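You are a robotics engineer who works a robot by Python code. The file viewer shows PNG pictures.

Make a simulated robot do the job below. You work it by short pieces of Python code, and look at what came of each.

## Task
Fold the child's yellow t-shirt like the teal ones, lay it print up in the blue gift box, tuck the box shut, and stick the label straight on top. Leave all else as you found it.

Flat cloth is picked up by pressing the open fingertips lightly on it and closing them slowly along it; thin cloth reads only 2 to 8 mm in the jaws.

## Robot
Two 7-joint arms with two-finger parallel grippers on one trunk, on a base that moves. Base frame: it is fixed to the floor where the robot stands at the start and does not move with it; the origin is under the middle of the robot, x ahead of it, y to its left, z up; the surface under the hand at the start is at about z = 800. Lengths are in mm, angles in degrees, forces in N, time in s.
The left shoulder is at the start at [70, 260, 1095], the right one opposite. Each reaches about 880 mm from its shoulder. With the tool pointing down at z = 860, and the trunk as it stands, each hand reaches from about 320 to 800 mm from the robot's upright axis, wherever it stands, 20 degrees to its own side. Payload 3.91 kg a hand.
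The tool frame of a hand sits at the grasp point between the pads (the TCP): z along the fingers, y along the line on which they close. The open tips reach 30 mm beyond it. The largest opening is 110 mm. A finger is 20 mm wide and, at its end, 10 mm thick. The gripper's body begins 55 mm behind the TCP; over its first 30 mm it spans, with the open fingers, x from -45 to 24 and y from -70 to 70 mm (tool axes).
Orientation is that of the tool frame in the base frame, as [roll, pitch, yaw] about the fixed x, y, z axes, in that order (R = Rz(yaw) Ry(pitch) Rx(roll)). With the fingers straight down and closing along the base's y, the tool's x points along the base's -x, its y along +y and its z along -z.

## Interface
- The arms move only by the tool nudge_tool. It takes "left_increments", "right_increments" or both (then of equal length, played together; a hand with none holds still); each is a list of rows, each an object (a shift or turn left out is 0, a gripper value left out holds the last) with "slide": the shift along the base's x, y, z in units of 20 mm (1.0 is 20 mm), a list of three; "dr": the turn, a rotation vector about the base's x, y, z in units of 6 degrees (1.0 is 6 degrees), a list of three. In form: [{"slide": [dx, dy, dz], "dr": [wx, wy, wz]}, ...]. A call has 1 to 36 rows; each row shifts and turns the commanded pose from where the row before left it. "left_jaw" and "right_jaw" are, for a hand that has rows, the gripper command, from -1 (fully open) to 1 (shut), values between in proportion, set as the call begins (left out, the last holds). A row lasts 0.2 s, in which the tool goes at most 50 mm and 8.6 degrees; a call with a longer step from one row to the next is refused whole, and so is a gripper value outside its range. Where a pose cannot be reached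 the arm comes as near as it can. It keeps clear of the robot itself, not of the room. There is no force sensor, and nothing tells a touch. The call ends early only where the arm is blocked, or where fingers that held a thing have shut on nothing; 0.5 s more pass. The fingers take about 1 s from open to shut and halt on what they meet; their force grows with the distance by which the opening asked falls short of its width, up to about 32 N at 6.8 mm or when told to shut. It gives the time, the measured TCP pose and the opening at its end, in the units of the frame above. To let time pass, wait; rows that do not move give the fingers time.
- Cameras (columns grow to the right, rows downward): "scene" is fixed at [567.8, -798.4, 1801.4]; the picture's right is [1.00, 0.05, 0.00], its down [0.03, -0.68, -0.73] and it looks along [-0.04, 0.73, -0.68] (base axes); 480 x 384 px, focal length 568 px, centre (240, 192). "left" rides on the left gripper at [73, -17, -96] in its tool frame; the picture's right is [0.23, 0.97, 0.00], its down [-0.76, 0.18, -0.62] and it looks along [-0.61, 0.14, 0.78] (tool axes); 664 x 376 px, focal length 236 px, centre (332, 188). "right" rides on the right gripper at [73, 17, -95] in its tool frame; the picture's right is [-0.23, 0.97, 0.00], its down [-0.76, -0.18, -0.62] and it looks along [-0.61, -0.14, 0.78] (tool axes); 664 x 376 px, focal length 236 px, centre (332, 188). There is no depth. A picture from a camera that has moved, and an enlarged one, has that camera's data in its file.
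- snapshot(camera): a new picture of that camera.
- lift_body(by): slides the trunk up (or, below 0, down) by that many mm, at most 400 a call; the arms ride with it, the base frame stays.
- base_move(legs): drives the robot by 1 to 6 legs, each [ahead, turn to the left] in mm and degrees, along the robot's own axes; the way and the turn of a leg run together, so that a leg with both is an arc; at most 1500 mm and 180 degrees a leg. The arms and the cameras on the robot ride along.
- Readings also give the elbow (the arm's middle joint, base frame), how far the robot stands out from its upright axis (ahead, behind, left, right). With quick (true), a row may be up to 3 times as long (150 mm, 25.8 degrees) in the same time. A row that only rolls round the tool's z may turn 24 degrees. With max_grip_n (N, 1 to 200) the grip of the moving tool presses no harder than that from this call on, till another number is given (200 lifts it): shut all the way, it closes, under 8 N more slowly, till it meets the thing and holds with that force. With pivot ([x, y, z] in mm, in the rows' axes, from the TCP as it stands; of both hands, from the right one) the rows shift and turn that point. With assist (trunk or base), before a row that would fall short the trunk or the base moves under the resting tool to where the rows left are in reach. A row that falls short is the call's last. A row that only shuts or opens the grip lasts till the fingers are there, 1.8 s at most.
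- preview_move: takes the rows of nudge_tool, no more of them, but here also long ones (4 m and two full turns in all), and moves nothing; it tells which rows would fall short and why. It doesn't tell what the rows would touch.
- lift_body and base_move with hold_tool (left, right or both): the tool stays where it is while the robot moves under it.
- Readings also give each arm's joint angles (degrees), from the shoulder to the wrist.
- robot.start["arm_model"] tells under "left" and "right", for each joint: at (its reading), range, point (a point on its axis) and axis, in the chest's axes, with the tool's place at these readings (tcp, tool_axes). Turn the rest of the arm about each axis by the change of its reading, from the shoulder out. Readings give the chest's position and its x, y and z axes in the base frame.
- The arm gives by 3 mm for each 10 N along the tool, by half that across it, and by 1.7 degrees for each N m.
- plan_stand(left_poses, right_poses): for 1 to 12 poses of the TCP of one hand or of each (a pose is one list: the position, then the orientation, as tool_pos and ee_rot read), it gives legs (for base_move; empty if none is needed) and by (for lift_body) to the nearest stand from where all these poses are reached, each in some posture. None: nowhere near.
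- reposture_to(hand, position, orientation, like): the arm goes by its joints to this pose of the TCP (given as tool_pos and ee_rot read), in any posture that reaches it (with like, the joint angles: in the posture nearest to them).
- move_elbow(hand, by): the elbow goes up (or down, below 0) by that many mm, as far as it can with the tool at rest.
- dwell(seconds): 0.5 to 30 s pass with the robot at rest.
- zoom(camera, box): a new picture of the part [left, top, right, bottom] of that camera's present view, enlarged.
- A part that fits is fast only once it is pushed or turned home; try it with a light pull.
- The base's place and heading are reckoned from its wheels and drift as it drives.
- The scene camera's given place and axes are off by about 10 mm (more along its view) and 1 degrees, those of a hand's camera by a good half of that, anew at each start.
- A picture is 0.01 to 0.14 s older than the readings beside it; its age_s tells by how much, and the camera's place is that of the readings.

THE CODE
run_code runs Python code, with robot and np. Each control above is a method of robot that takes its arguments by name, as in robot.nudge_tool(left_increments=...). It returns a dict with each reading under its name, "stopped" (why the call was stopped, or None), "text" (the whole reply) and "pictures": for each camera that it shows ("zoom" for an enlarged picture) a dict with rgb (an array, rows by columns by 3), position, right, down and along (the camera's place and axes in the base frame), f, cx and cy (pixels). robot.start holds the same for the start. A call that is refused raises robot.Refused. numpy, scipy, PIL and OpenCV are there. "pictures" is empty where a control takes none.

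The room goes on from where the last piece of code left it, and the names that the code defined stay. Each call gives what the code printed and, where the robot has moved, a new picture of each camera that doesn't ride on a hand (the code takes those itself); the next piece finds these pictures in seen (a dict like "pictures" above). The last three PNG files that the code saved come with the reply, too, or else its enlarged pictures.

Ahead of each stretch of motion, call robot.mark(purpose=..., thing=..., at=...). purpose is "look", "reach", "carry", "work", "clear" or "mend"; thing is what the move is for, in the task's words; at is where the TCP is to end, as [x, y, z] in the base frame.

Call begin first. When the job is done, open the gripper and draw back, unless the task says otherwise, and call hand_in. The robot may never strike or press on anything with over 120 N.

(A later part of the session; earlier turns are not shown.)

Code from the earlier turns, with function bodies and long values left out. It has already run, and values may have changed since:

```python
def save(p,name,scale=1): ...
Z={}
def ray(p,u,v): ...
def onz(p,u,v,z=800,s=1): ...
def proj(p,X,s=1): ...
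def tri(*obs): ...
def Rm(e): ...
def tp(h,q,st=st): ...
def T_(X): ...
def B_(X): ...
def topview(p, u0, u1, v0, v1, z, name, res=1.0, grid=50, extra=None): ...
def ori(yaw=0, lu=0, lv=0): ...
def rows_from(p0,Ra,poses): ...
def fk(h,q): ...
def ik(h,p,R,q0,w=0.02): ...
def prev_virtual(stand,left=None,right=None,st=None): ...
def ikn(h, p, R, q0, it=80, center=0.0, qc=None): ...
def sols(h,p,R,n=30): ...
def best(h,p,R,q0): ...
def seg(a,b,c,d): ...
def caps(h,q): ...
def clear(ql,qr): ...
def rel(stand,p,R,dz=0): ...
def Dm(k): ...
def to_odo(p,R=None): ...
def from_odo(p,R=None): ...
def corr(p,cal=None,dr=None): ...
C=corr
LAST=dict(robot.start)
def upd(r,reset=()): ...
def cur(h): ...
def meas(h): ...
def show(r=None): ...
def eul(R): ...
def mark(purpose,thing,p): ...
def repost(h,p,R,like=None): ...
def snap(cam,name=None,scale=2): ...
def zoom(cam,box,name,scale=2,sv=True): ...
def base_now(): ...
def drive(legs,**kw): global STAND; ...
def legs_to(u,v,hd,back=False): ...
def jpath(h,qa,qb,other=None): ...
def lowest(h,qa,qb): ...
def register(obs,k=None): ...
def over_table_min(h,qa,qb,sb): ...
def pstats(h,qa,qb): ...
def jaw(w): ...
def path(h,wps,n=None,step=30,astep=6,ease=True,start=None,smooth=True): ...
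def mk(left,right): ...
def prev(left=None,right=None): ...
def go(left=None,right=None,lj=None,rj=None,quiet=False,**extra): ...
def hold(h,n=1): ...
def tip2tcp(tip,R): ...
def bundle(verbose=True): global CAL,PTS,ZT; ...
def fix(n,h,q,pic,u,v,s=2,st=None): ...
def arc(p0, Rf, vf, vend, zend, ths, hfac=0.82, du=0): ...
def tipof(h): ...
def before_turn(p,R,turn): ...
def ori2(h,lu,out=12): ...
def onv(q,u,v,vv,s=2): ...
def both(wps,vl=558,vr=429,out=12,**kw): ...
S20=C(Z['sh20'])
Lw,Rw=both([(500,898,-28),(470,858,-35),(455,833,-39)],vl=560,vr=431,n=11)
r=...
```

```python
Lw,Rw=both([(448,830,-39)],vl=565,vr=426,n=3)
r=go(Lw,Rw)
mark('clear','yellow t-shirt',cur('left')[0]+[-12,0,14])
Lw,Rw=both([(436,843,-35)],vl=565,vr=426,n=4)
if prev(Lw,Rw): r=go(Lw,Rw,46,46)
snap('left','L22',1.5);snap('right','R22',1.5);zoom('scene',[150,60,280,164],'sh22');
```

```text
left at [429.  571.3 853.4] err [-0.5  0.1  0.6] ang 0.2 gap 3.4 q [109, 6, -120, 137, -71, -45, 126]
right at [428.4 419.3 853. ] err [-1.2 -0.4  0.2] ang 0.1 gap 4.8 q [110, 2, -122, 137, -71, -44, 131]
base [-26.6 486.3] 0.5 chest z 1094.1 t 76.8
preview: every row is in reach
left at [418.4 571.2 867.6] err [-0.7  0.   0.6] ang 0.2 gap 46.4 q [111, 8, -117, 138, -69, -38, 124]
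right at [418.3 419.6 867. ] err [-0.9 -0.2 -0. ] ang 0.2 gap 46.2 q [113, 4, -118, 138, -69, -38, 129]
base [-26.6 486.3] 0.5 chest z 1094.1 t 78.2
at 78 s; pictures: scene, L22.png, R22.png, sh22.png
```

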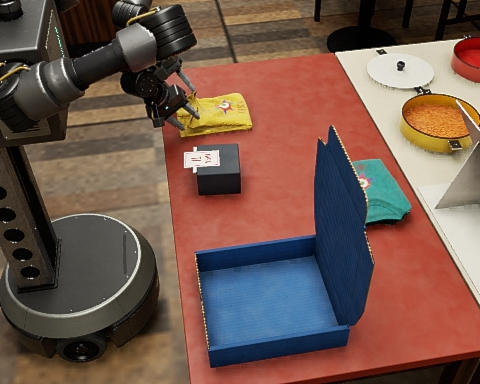

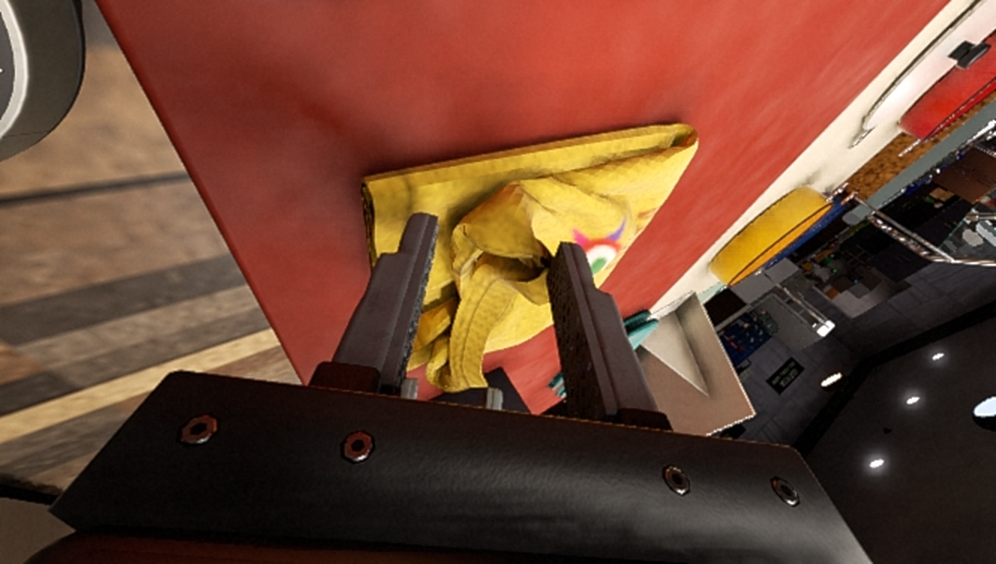

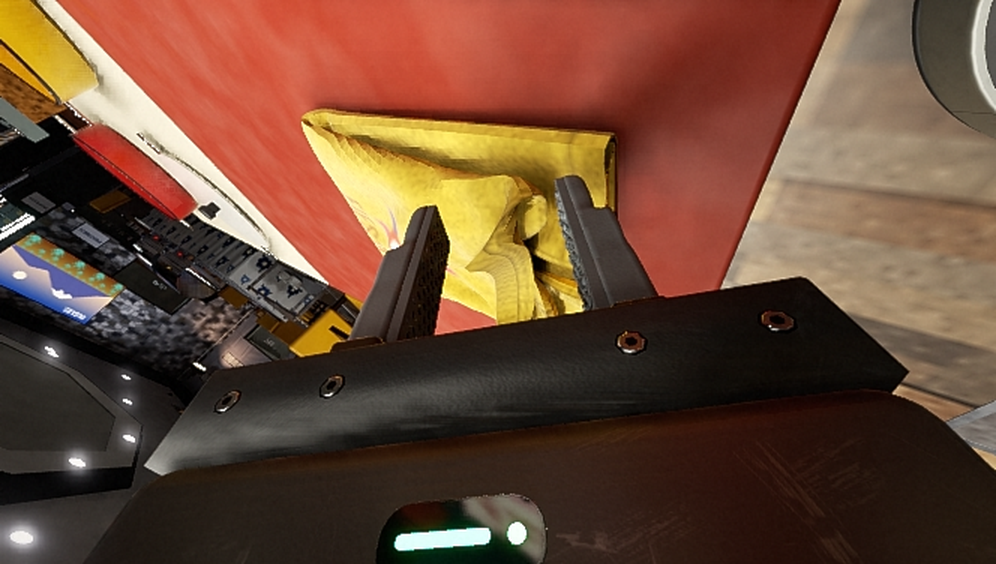

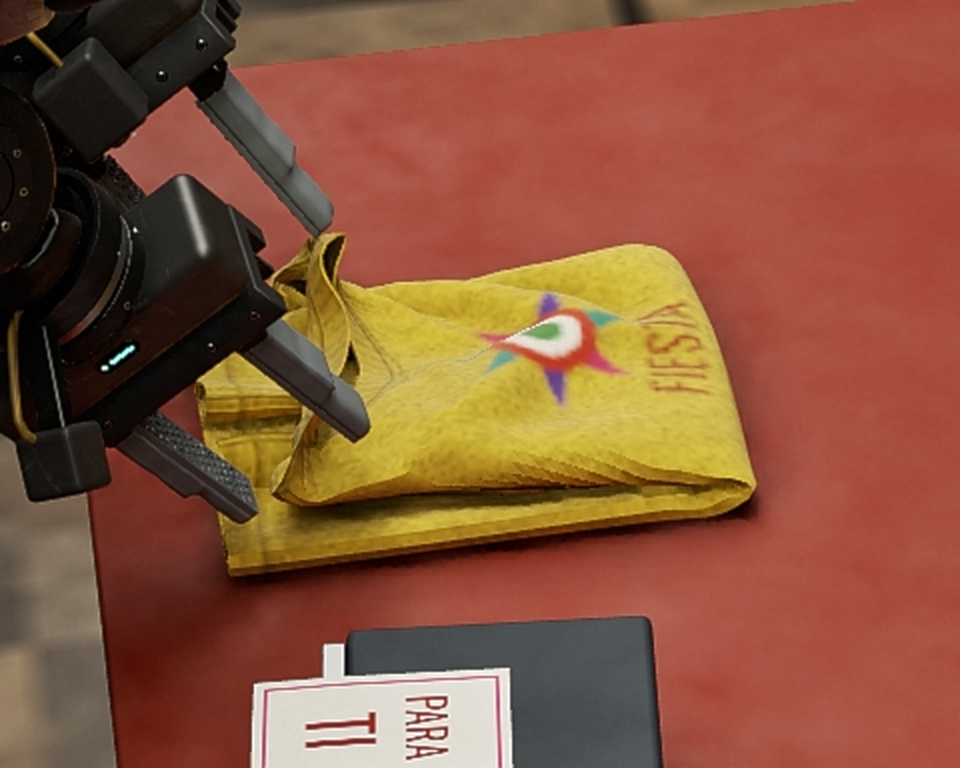

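```python
L22,R22,S22=C(Z['L22']),C(Z['R22']),C(Z['sh22'])
for n,o in dict(nL=((L22,549,300,1.5),(S22,346,235,2)),nR=((R22,467,268,1.5),(L22,488,385,1.5)),cR=((R22,522,180,1.5),(S22,274,494,2)),star=((L22,600,255,1.5),(S22,545,335,2)),foldR=((R22,303,119,1.5),(S22,755,488,2)),hemR=((R22,616,135,1.5),(S22,229,574,2)),foldL=((L22,697,133,1.5),(S22,660,250,2))).items():
    X,res=tri(*o);print(n,T_(X),res)
zoom('scene',[178,85,238,133],'collar');zoom('left',[250,100,420,280],'Lcol');zoom('right',[260,90,420,230],'Rcol');
```

```text
nL [462.3 541.9 865.3] [4.1 4.1]
nR [449.3 447.4 860.7] [0.1 0.1]
cR [420.9 404.9 845.5] [0.1 0.1]
star [540.8 508.3 833.7] [1. 1.]
foldR [610.2 417.5 812.6] [0.1 0.1]
hemR [401.2 407.3 808.8] [0.9 0.9]
foldL [599.  581.  818.1] [0.6 0.6]
at 78 s; pictures: collar.png, Lcol.png, Rcol.png
```

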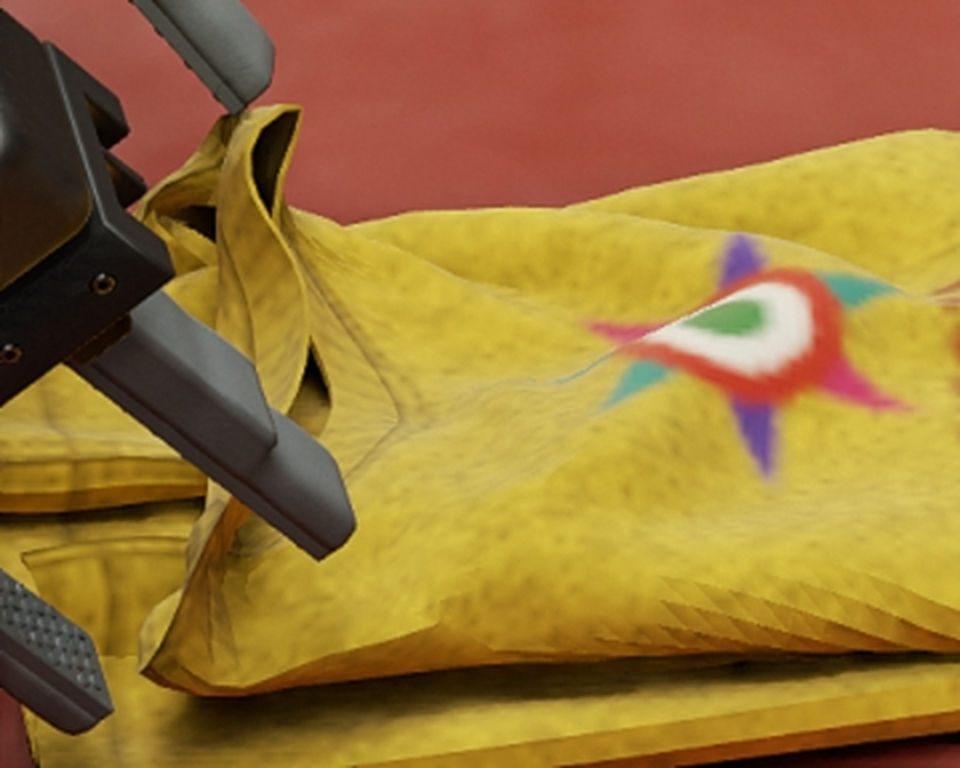

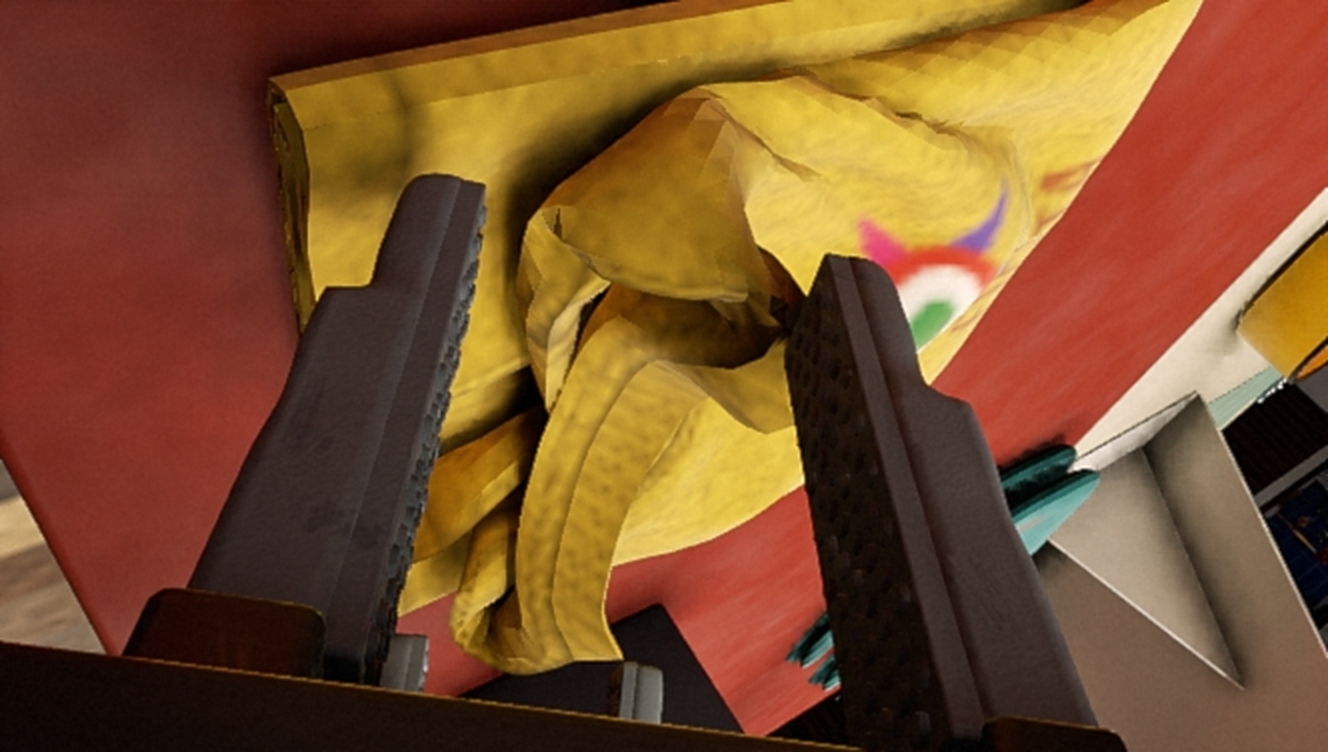

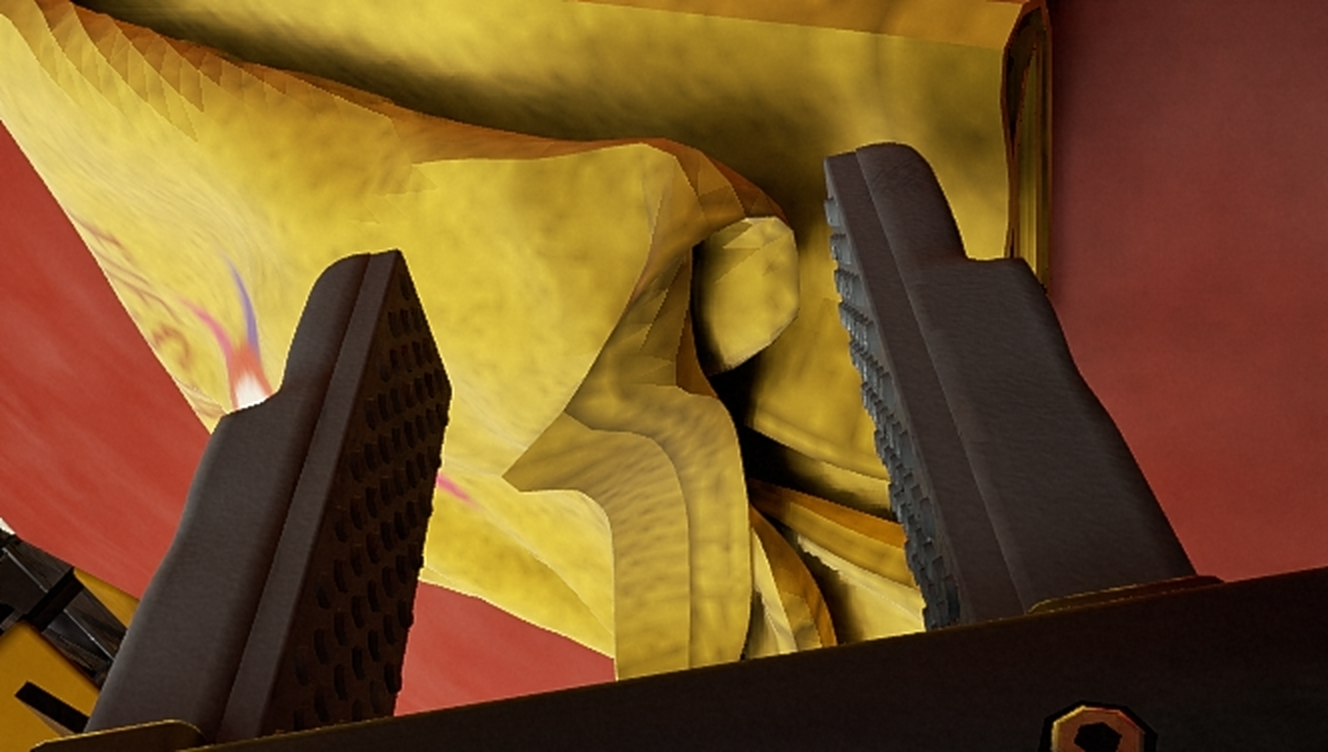

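```python
def farpose(h,p,lu,w,out=15):
    R=ori2(h,lu,out);y=R[:,1]*np.sign(R[0,1]);return (np.array(p,float)-y*w/2-R[:,2]*30,R)
seq=[(482,562,858,-22),(484,546,843,-14),(455,546,836,-12),(425,546,825,-10),(398,546,819,-10),(380,546,821,-10)]
Lw=path('left',[farpose('left',(u,v,z),lu,72) for u,v,z,lu in seq],n=15)
Rw=path('right',[farpose('right',(u,991-v,z),lu,72) for u,v,z,lu in seq],n=15)
if prev(Lw,Rw):
    mark('work','yellow t-shirt',Lw[-1][0])
    r=go(Lw,Rw,72,72)
snap('left','L23',1.5);snap('right','R23',1.5);zoom('scene',[165,75,265,155],'sh23');
```

```text
preview: every row is in reach
left at [339.2 554.7 844.5] err [-0.3  0.9  1.2] ang 0.3 gap 72.4 q [106, 13, -110, 139, -60, -17, 119]
right at [338.7 436.7 843.9] err [-0.8 -0.5  0.6] ang 0.3 gap 72.0 q [107, 11, -110, 138, -59, -18, 122]
base [-26.6 486.3] 0.5 chest z 1094.2 t 81.8
at 82 s; pictures: scene, L23.png, R23.png, sh23.png
```

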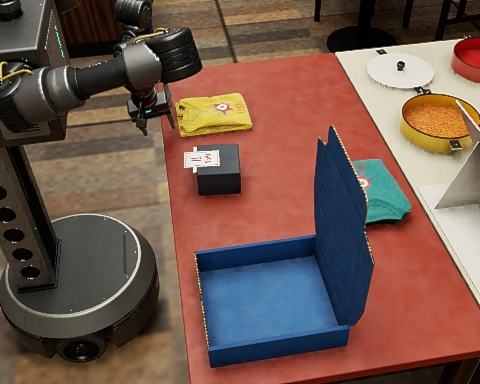

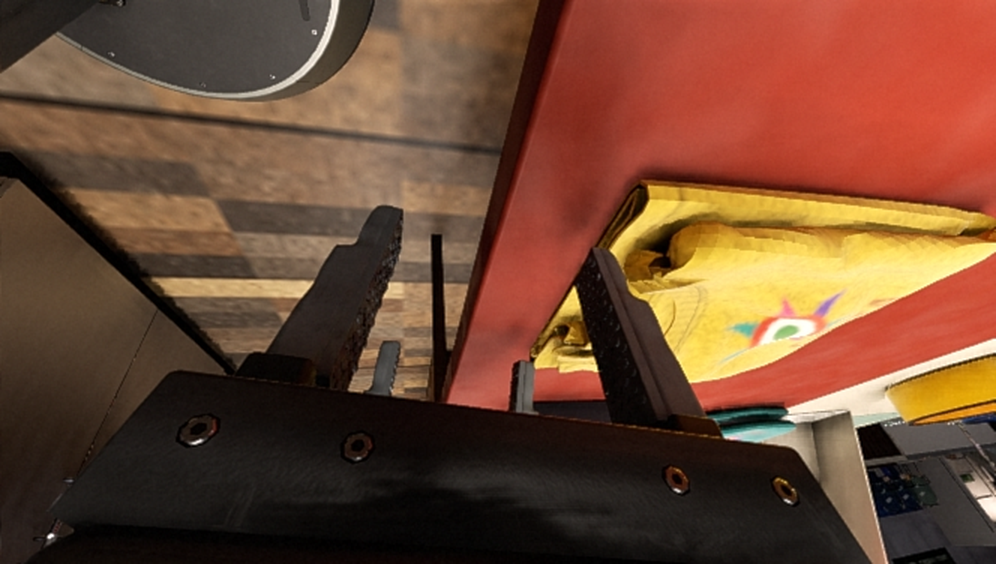

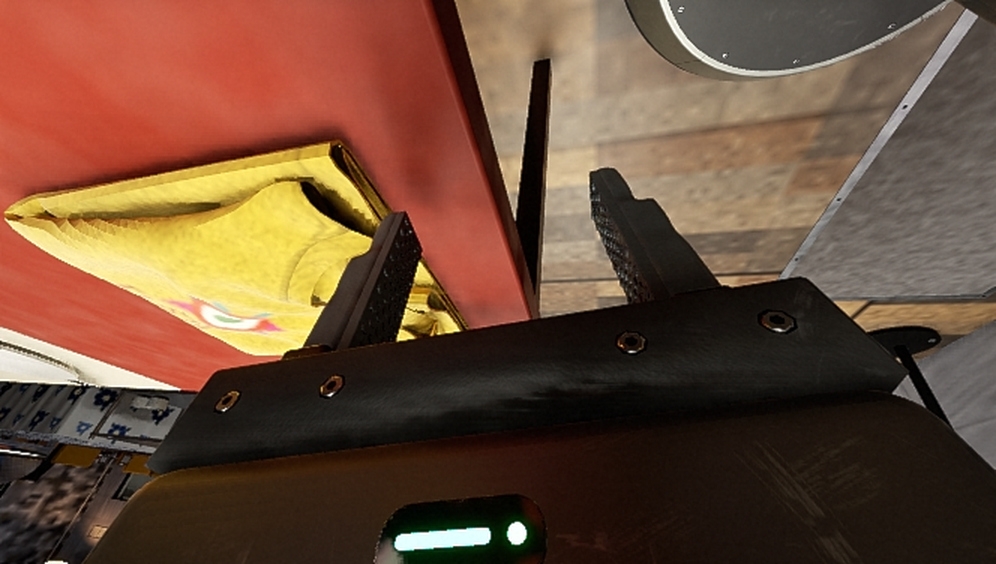

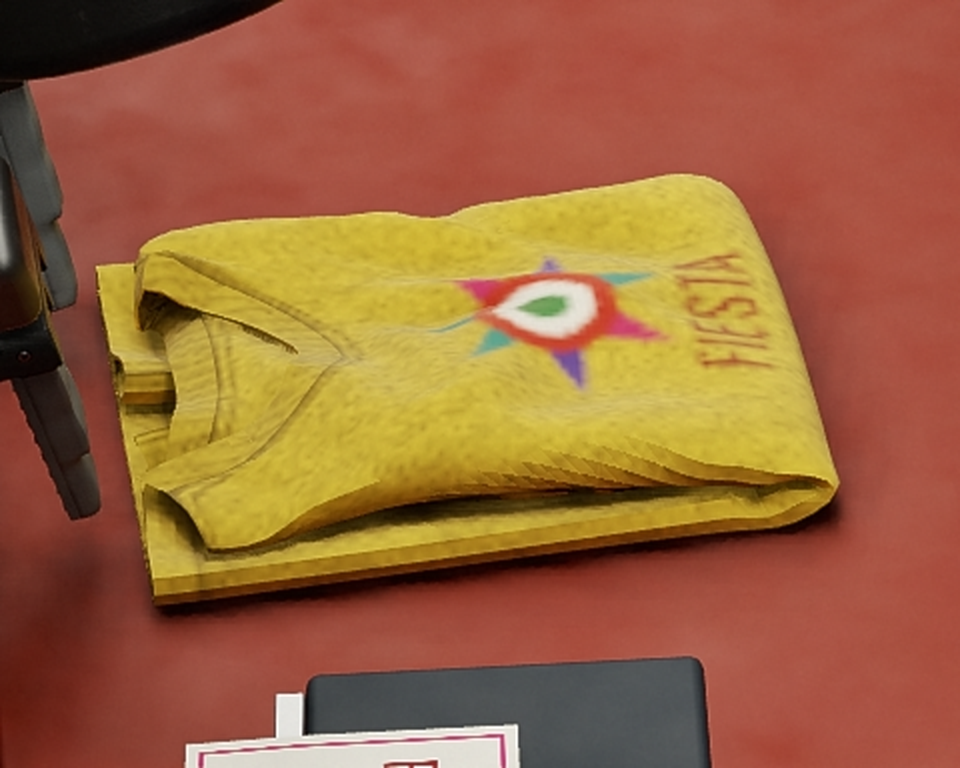

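```python
S23=C(Z['sh23'])
print([T_(onz(S23,*uv,z,2)) for uv,z in [((838,487),812),((760,270),820),((800,380),820),((155,603),803),((96,267),812)]])
OL,OR=ori2('left',6),ori2('right',6)
Lw=path('left',[((352,556,890),None),((450,560,900),ori2('left',-3)),(tip2tcp((592,557,855),OL),OL)],step=32)
Rw=path('right',[((352,434,890),None),((450,428,900),ori2('right',-3)),(tip2tcp((592,433,855),OR),OR)],n=len(Lw))
if prev(Lw,Rw):
    mark('reach','yellow t-shirt',tip2tcp((592,557,805),OL))
    r=go(Lw,Rw,52,52)
snap('left','L24');snap('right','R24');zoom('scene',[165,65,285,161],'sh24');
```

```text
[array([610.8, 419.7, 812. ]), array([605.1, 526.5, 820. ]), array([607.2, 465.6, 820. ]), array([401. , 413.6, 803. ]), array([397.6, 580.8, 812. ])]
preview: every row is in reach
left at [595.1 563.5 884.5] err [0.  0.3 0.3] ang 0.3 gap 51.7 q [107, 3, -121, 62, -62, 40, 64]
right at [594.3 426.9 884.4] err [-0.8  0.2  0.2] ang 0.4 gap 51.1 q [107, 4, -121, 63, -61, 39, 67]
base [-26.6 486.3] 0.5 chest z 1093.8 t 84.5
at 85 s; pictures: scene, L24.png, R24.png, sh24.png
```

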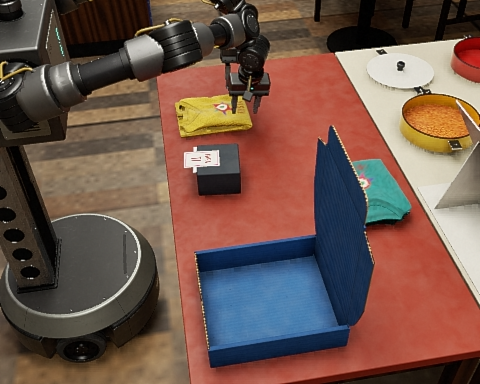

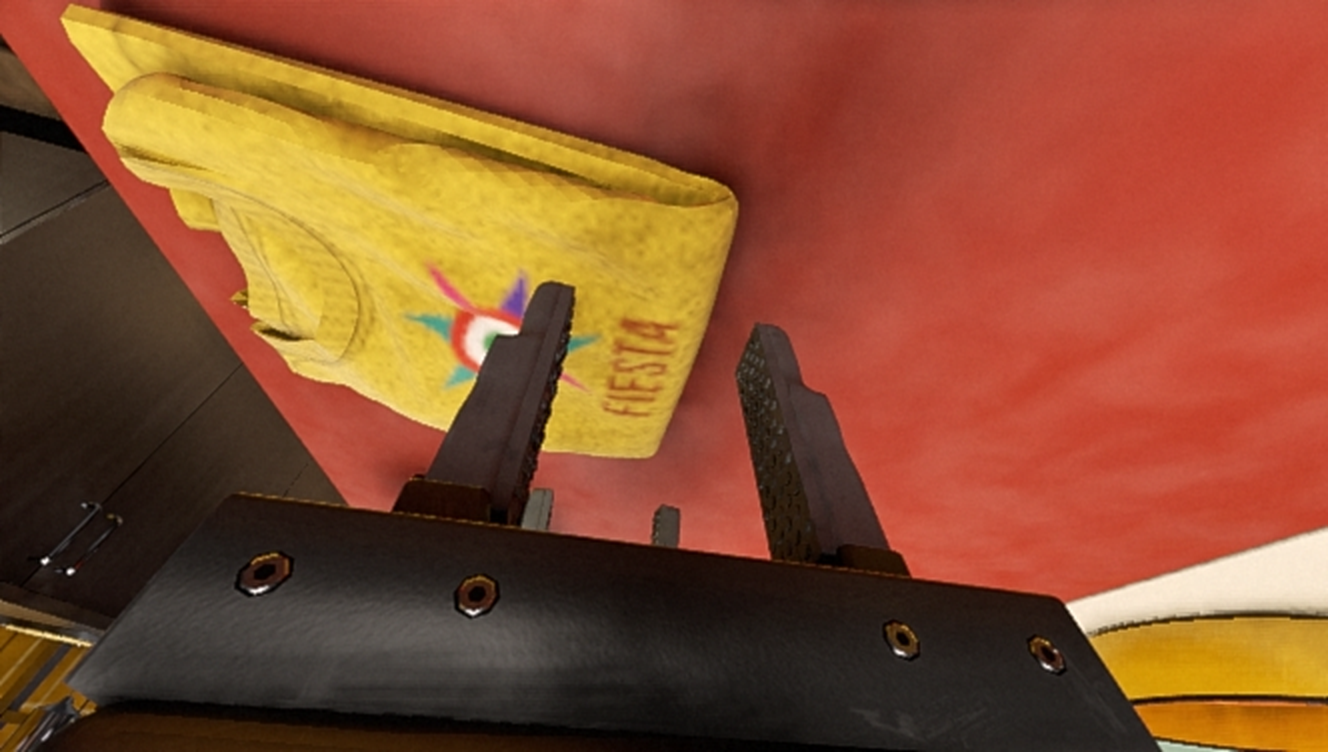

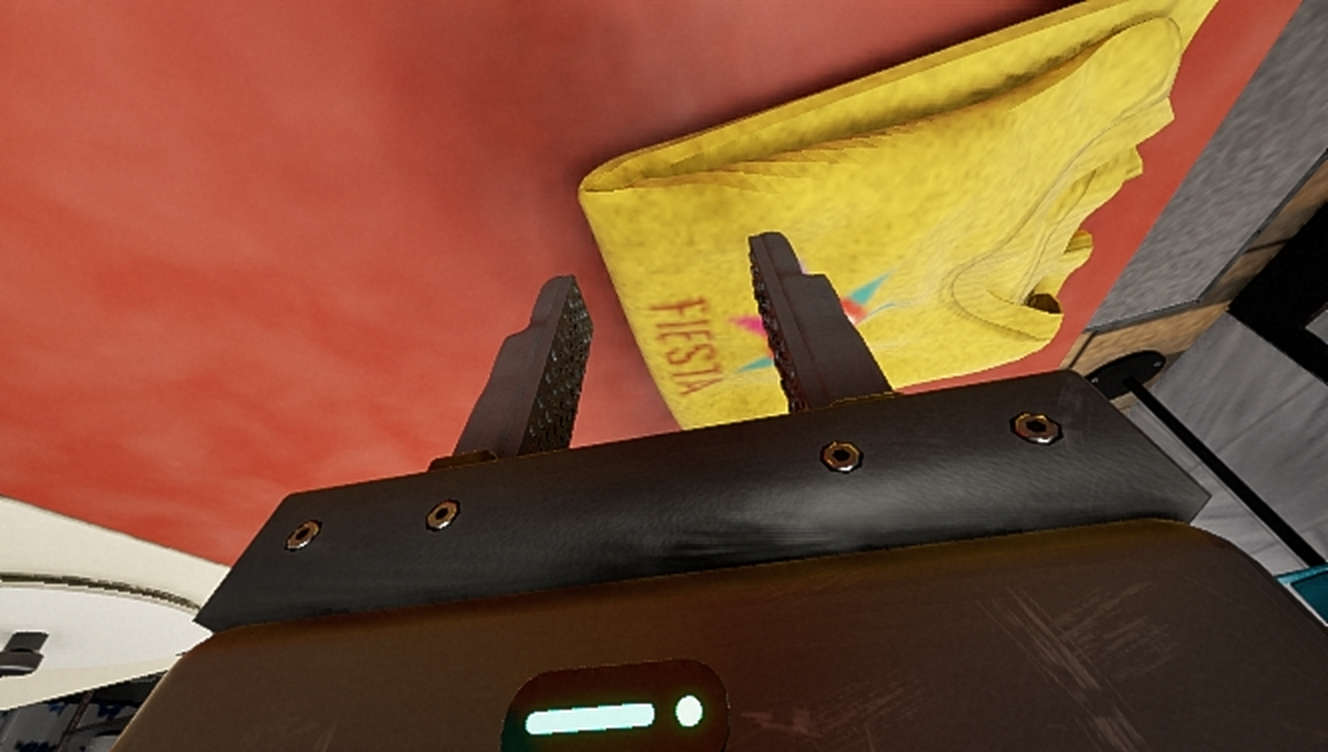

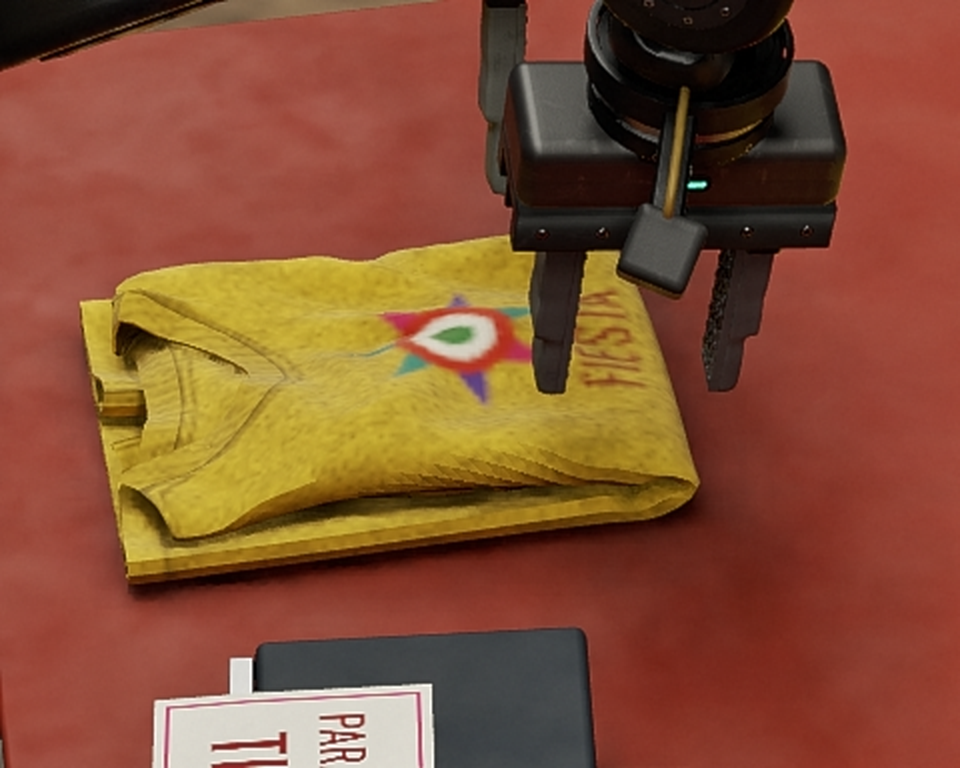

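```python
L24,R24,S24=C(Z['L24']),C(Z['R24']),C(Z['sh24'])
for n,o in dict(fR=((R24,580,188,2),(L24,656,456,2)),fR2=((R24,580,188,2),(S24,698,485,2)),star=((L24,492,343,2),(S24,456,334,2)),hemL=((L24,70,5,2),(S24,80,301,2))).items():
    X,res=tri(*o);print(n,T_(X),res)
for z in (812,818):
  print('L',[T_(onz(L24,*uv,z,2))[:2] for uv in [(738,200),(720,290),(690,370),(656,456),(640,203),(640,160)]])
  print('R',[T_(onz(R24,*uv,z,2))[:2] for uv in [(580,188),(625,305),(680,428),(700,178),(700,135)]])
print(tipof('left'),tipof('right'))
print(proj(S24,B_(meas('right')[0]+meas('right')[1]@np.array([10,25.5,30])),2),proj(S24,B_(meas('right')[0]+meas('right')[1]@np.array([10,-25.5,30])),2))
```

```text
fR [612.6 416.9 814.6] [0.7 0.7]
fR2 [611.1 416.8 814.6] [0.9 0.9]
star [531.6 502.9 833.1] [2.4 2.4]
hemL [398.8 579.4 812. ] [1.8 1.8]
L [array([605.4, 579.9]), array([611.2, 543.3]), array([612.6, 494.4]), array([613.8, 412.3]), array([574.9, 569.2]), array([572.2, 583.4])]
R [array([612.3, 418.1]), array([612.5, 473.9]), array([608.7, 578.7]), array([571.1, 427.3]), array([568.7, 412.8])]
L [array([604.6, 583.1]), array([610.2, 548. ]), array([611.5, 501.1]), array([612.7, 422.5]), array([575.3, 572.8]), array([572.8, 586.4])]
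R [array([611.5, 415.1]), array([611.7, 468.8]), array([608. , 569.5]), array([571.9, 423.9]), array([569.5, 409.9])]
[591.9 557.2 855.3] [591.2 433.3 855.3]
[571.4 394.9] [710.9 391.9]
at 85 s; pictures: none, as the robot has not moved
```

```python
Lw=path('left',[(tip2tcp((594,555,830),OL),OL),(tip2tcp((593,555,805),OL),OL)],n=6)
Rw=path('right',[(tip2tcp((596,440,830),OR),OR),(tip2tcp((595,440,805),OR),OR)],n=6)
if prev(Lw,Rw): r=go(Lw,Rw,46,46)
snap('left','L25',1.5);snap('right','R25',1.5);zoom('scene',[195,75,285,147],'sh25');
```

```text
preview: every row is in reach
left at [595.7 561.6 836.2] err [-0.4  0.3  2. ] ang 0.4 gap 45.8 q [102, 3, -122, 60, -59, 37, 63]
right at [597.2 433.7 836.4] err [-0.9 -0.1  2.2] ang 0.4 gap 45.0 q [102, 2, -122, 60, -58, 36, 66]
base [-26.6 486.3] 0.5 chest z 1093.9 t 86.3
at 86 s; pictures: scene, L25.png, R25.png, sh25.png
```

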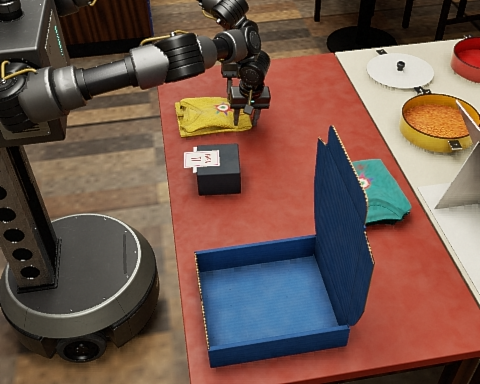

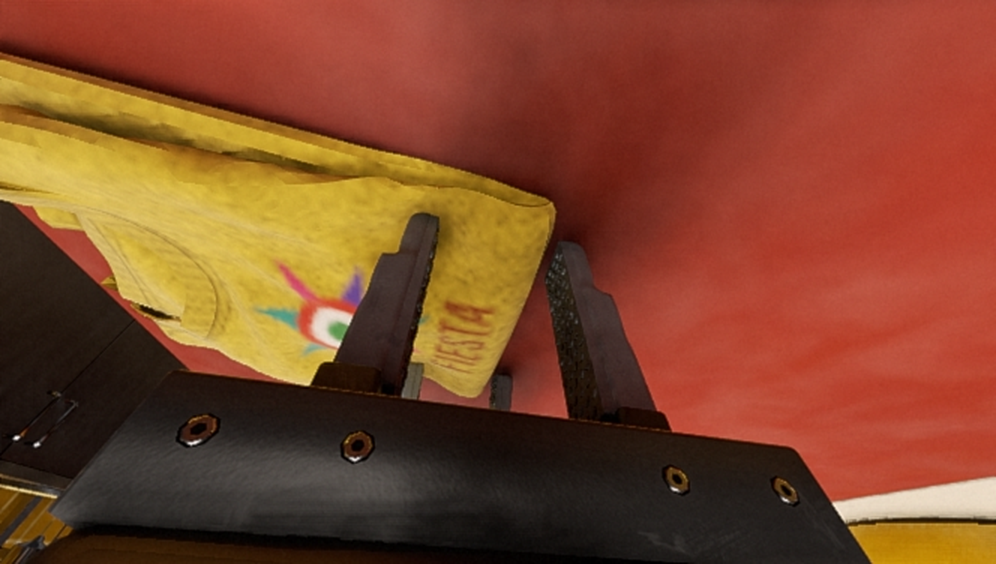

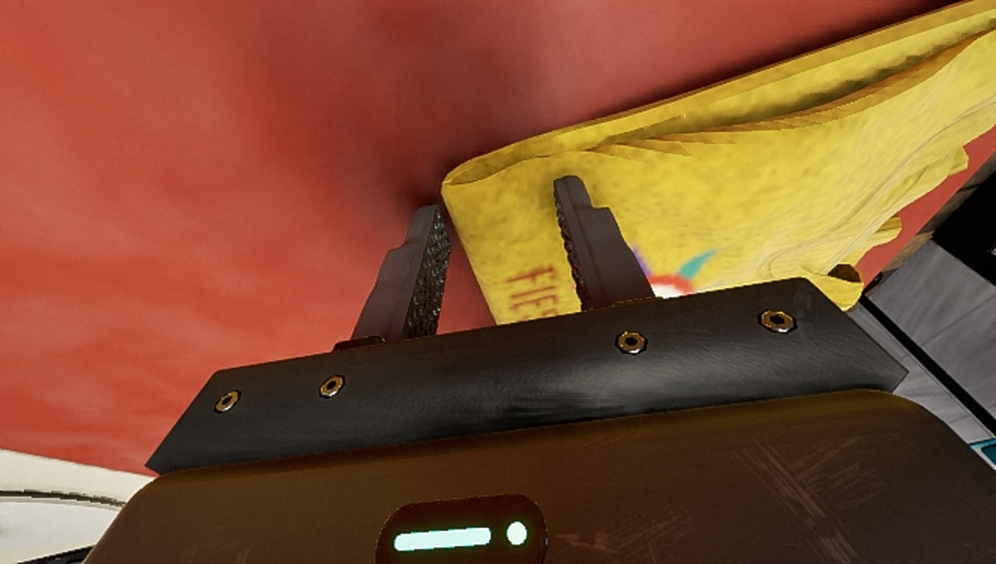

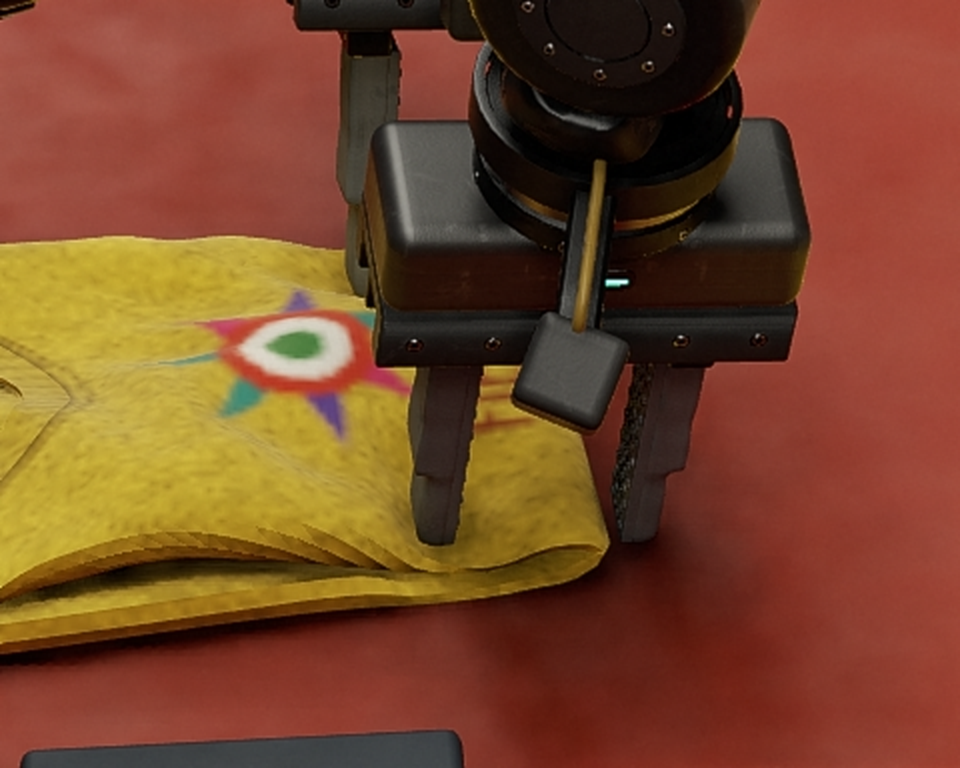

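```python
d=np.array([-14,0,1.0])
Lw=path('left',[(cur('left')[0]+d,None)],n=6);Rw=path('right',[(cur('right')[0]+d,None)],n=6)
r=go(Lw+Lw[-1:]*2,Rw,0,0,max_grip_n=7.5)
snap('left','L26',1.5);snap('right','R26',1.5);zoom('scene',[195,75,285,147],'sh26');
```

```text
left at [581.3 561.2 837.8] err [-0.8 -0.   2.6] ang 0.2 gap 19.0 q [103, 5, -121, 66, -58, 34, 67]
right at [583.4 434.1 837.7] err [-0.6  0.3  2.5] ang 0.3 gap 19.8 q [103, 4, -121, 67, -57, 34, 70]
base [-26.6 486.3] 0.5 chest z 1094.5 t 88.5
at 90 s; pictures: scene, L26.png, R26.png, sh26.png
```

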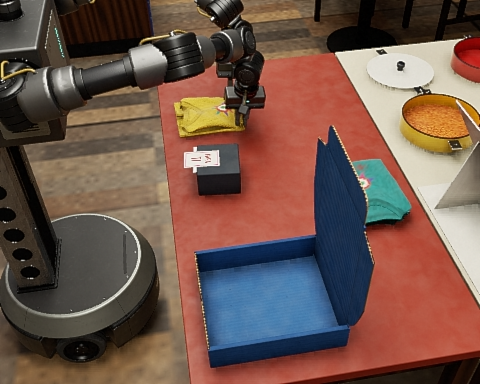

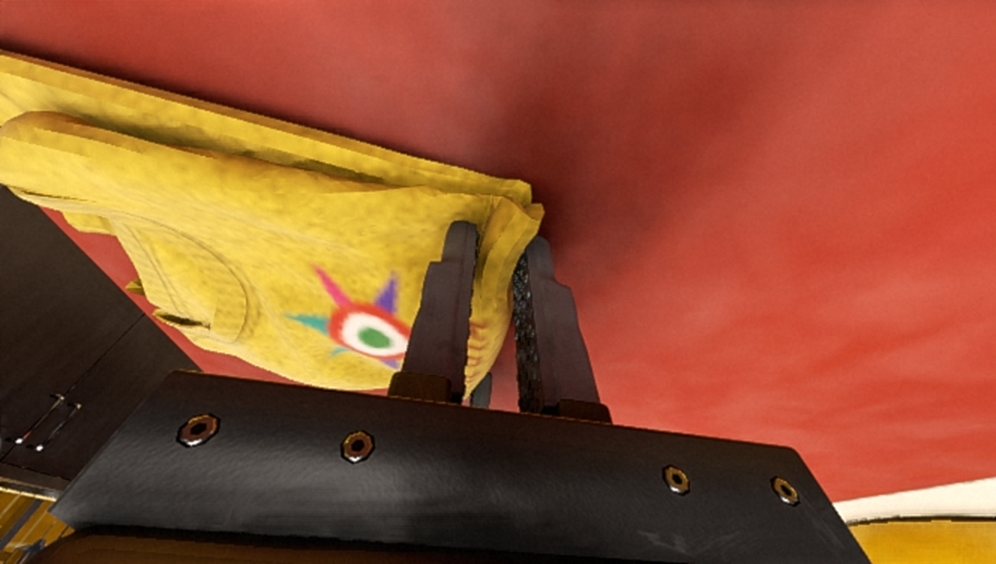

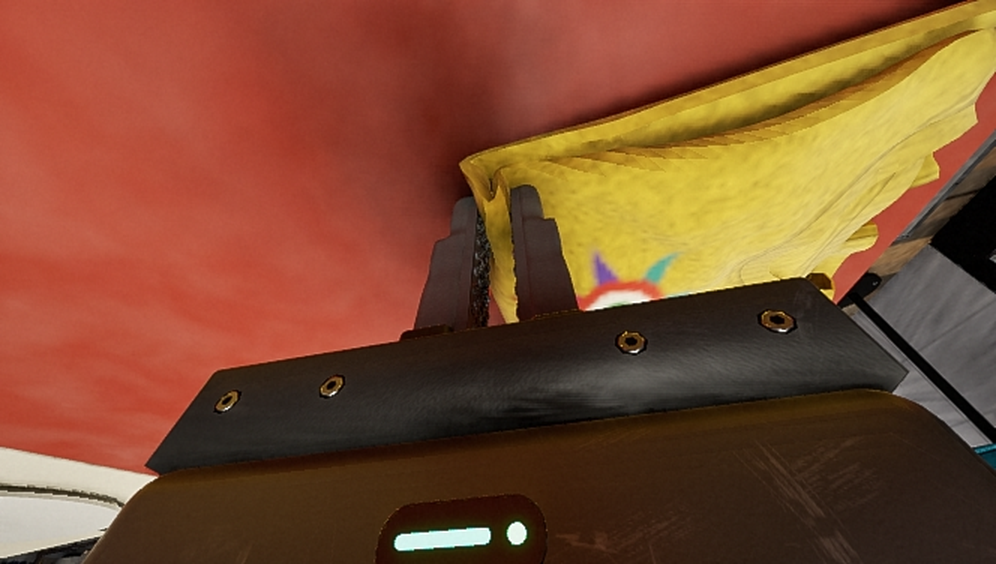

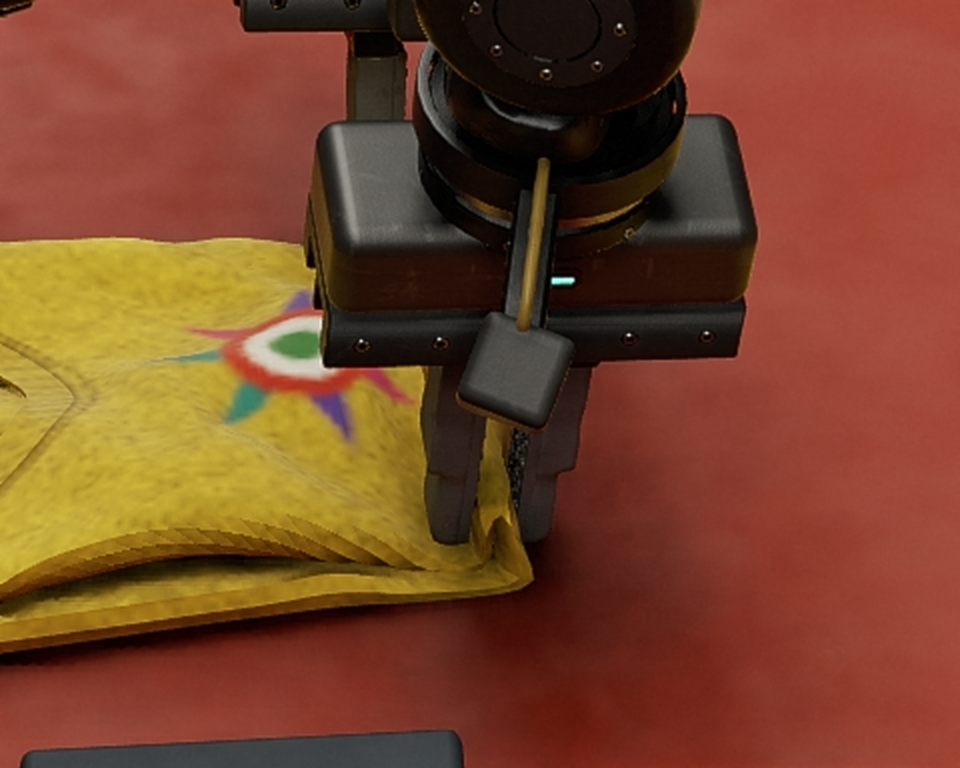

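```python
r=go(hold('left',2),hold('right',2),0,0,max_grip_n=25)
Lw,Rw=both([(578,840,2),(560,905,-6),(525,975,-14),(505,1030,-18),(500,1085,-20)],vl=555,vr=440,n=18)
if prev(Lw,Rw):
    mark('carry','yellow t-shirt',Lw[-1][0])
    r=go(Lw[:7],Rw[:7])
    if min(LAST['left_finger_gap'],LAST['right_finger_gap'])>5: r=go(Lw[7:],Rw[7:])
snap('left','L27',1.5);snap('right','R27',1.5);zoom('scene',[140,0,320,144],'sh27');
```

```text
left at [581.  560.8 838.3] err [-1.1 -0.5  3.1] ang 0.4 gap 7.0 q [103, 5, -121, 67, -58, 34, 67]
right at [583.  434.2 839.7] err [-1.1  0.4  4.5] ang 0.5 gap 6.8 q [103, 4, -121, 67, -57, 34, 70]
base [-26.6 486.3] 0.5 chest z 1094.6 t 90.4
preview: every row is in reach
left at [553.5 561.1 941.7] err [-0.5 -0.1  1.2] ang 0.2 gap 6.8 q [115, 13, -113, 89, -60, 21, 79]
right at [553.5 433.2 941.5] err [-0.6 -0.6  1.1] ang 0.2 gap 6.5 q [115, 12, -113, 90, -58, 20, 82]
base [-26.6 486.3] 0.5 chest z 1095.0 t 92.3
left at [ 488.8  560.7 1113.3] err [-1.2 -0.6  0.7] ang 0.4 gap 6.8 q [134, 18, -102, 104, -68, 22, 90]
right at [ 488.9  433.7 1113.2] err [-1.  -0.1  0.6] ang 0.1 gap 6.5 q [135, 16, -102, 104, -67, 22, 92]
base [-26.6 486.3] 0.5 chest z 1094.3 t 95.3
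at 97 s; pictures: scene, L27.png, R27.png, sh27.png
```

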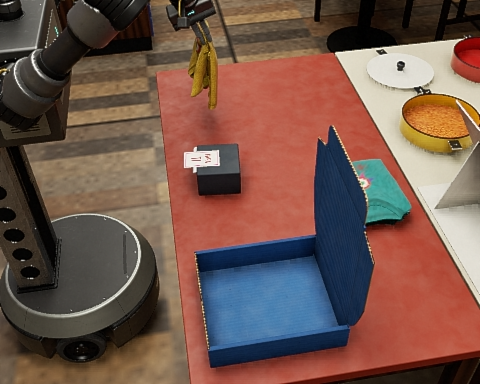

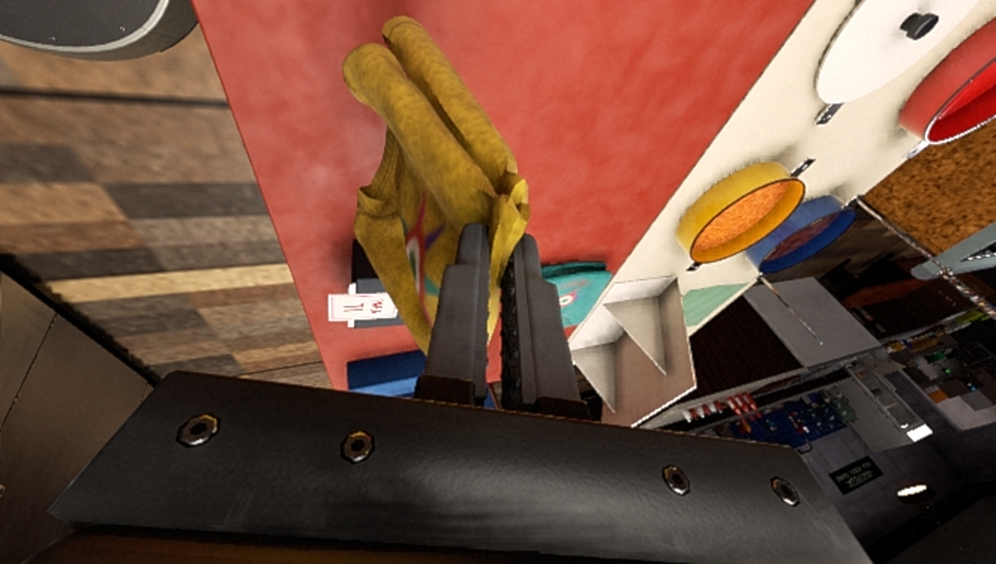

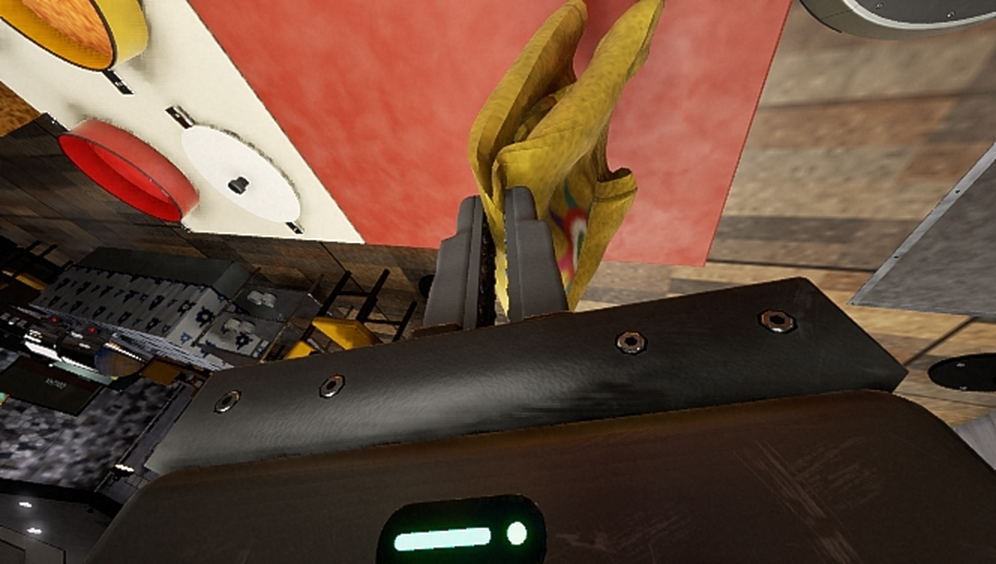

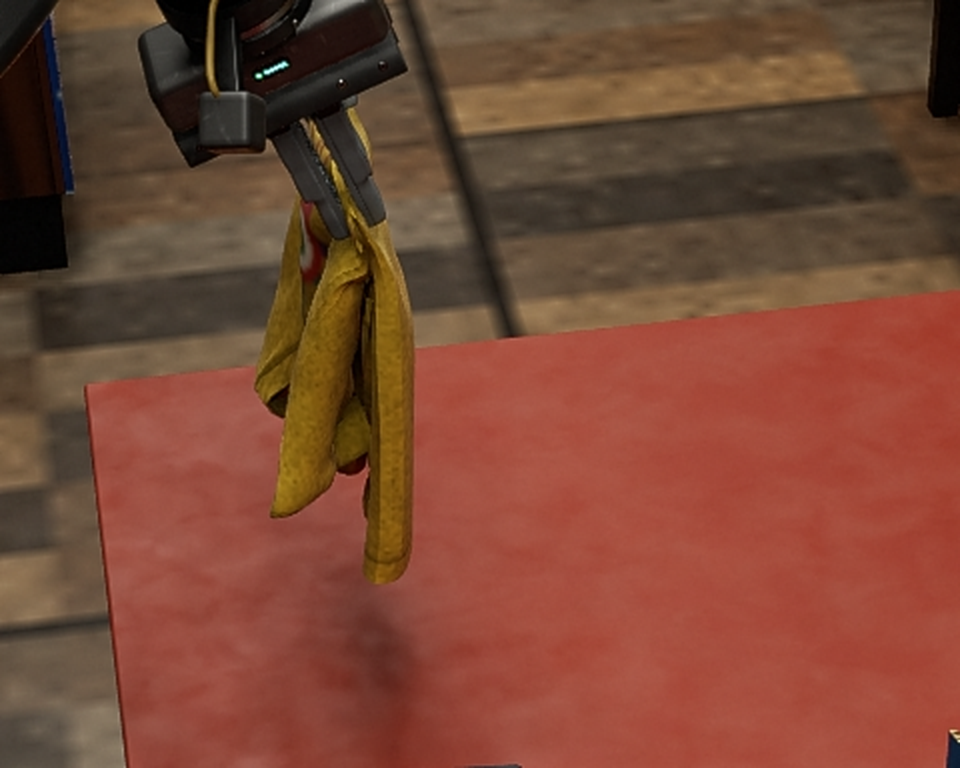

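```python
S27=C(Z['sh27'])
for uv in [(385,583),(275,517)]: print([onv(S27,*uv,v) for v in (405,415,425)])
print(T_(tri((C(Z['L27']),398,17,1.5),(C(Z['L27']),398,17,1.5),(S27,350,470,2))[0]))
print(T_(tri((C(Z['R27']),575,0,1.5),(S27,385,583,2))[0]),T_(tri((C(Z['R27']),655,0,1.5),(S27,275,517,2))[0]))
print(legs_to(-10,-202,0))
```

```text
[array([495.2, 405. , 895.7]), array([496.1, 415. , 888.7]), array([497. , 425. , 881.7])]
[array([441.4, 405. , 943.5]), array([441.9, 415. , 936.9]), array([442.4, 425. , 930.2])]
[492.1 561.6 865. ]
[499.6 426.4 881.2] [445.9 419.4 933.7]
[[0, np.float64(-89.14982533338531)], [np.float64(688.5233697451766), 0], [0, np.float64(88.61438719548278)]]
at 97 s; pictures: none, as the robot has not moved
```

```python
Lw,Rw=both([(500,1120,-20)],vl=555,vr=440,n=3)
mark('carry','yellow t-shirt',(506,-140,1148))
if prev(Lw,Rw):
    r=go(Lw,Rw)
    legs=legs_to(-10,-215,0)
    r=drive(legs);show(r)
snap('left','L28');snap('right','R28');zoom('scene',[150,120,400,384],'sh28');
```

```text
preview: every row is in reach
left at [ 489.3  561.1 1148.8] err [-0.7 -0.2  1.2] ang 0.3 gap 6.8 q [138, 17, -102, 100, -69, 27, 87]
right at [ 489.2  434.3 1148.6] err [-0.8  0.5  1. ] ang 0.1 gap 6.5 q [138, 16, -102, 99, -69, 26, 89]
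base [-26.6 486.3] 0.5 chest z 1094.6 t 97.6
left at [ 511.4 -133.1 1148.4] err [0. 0. 0.] ang 0.0 gap 6.7 q [138, 17, -102, 100, -69, 27, 87]
right at [ 509.9 -260.1 1148.5] err [0. 0. 0.] ang 0.0 gap 6.3 q [138, 16, -102, 100, -68, 27, 90]
base [  -8.2 -201. ] 0.2 chest z 1094.1 t 109.6
at 110 s; pictures: scene, L28.png, R28.png, sh28.png
```

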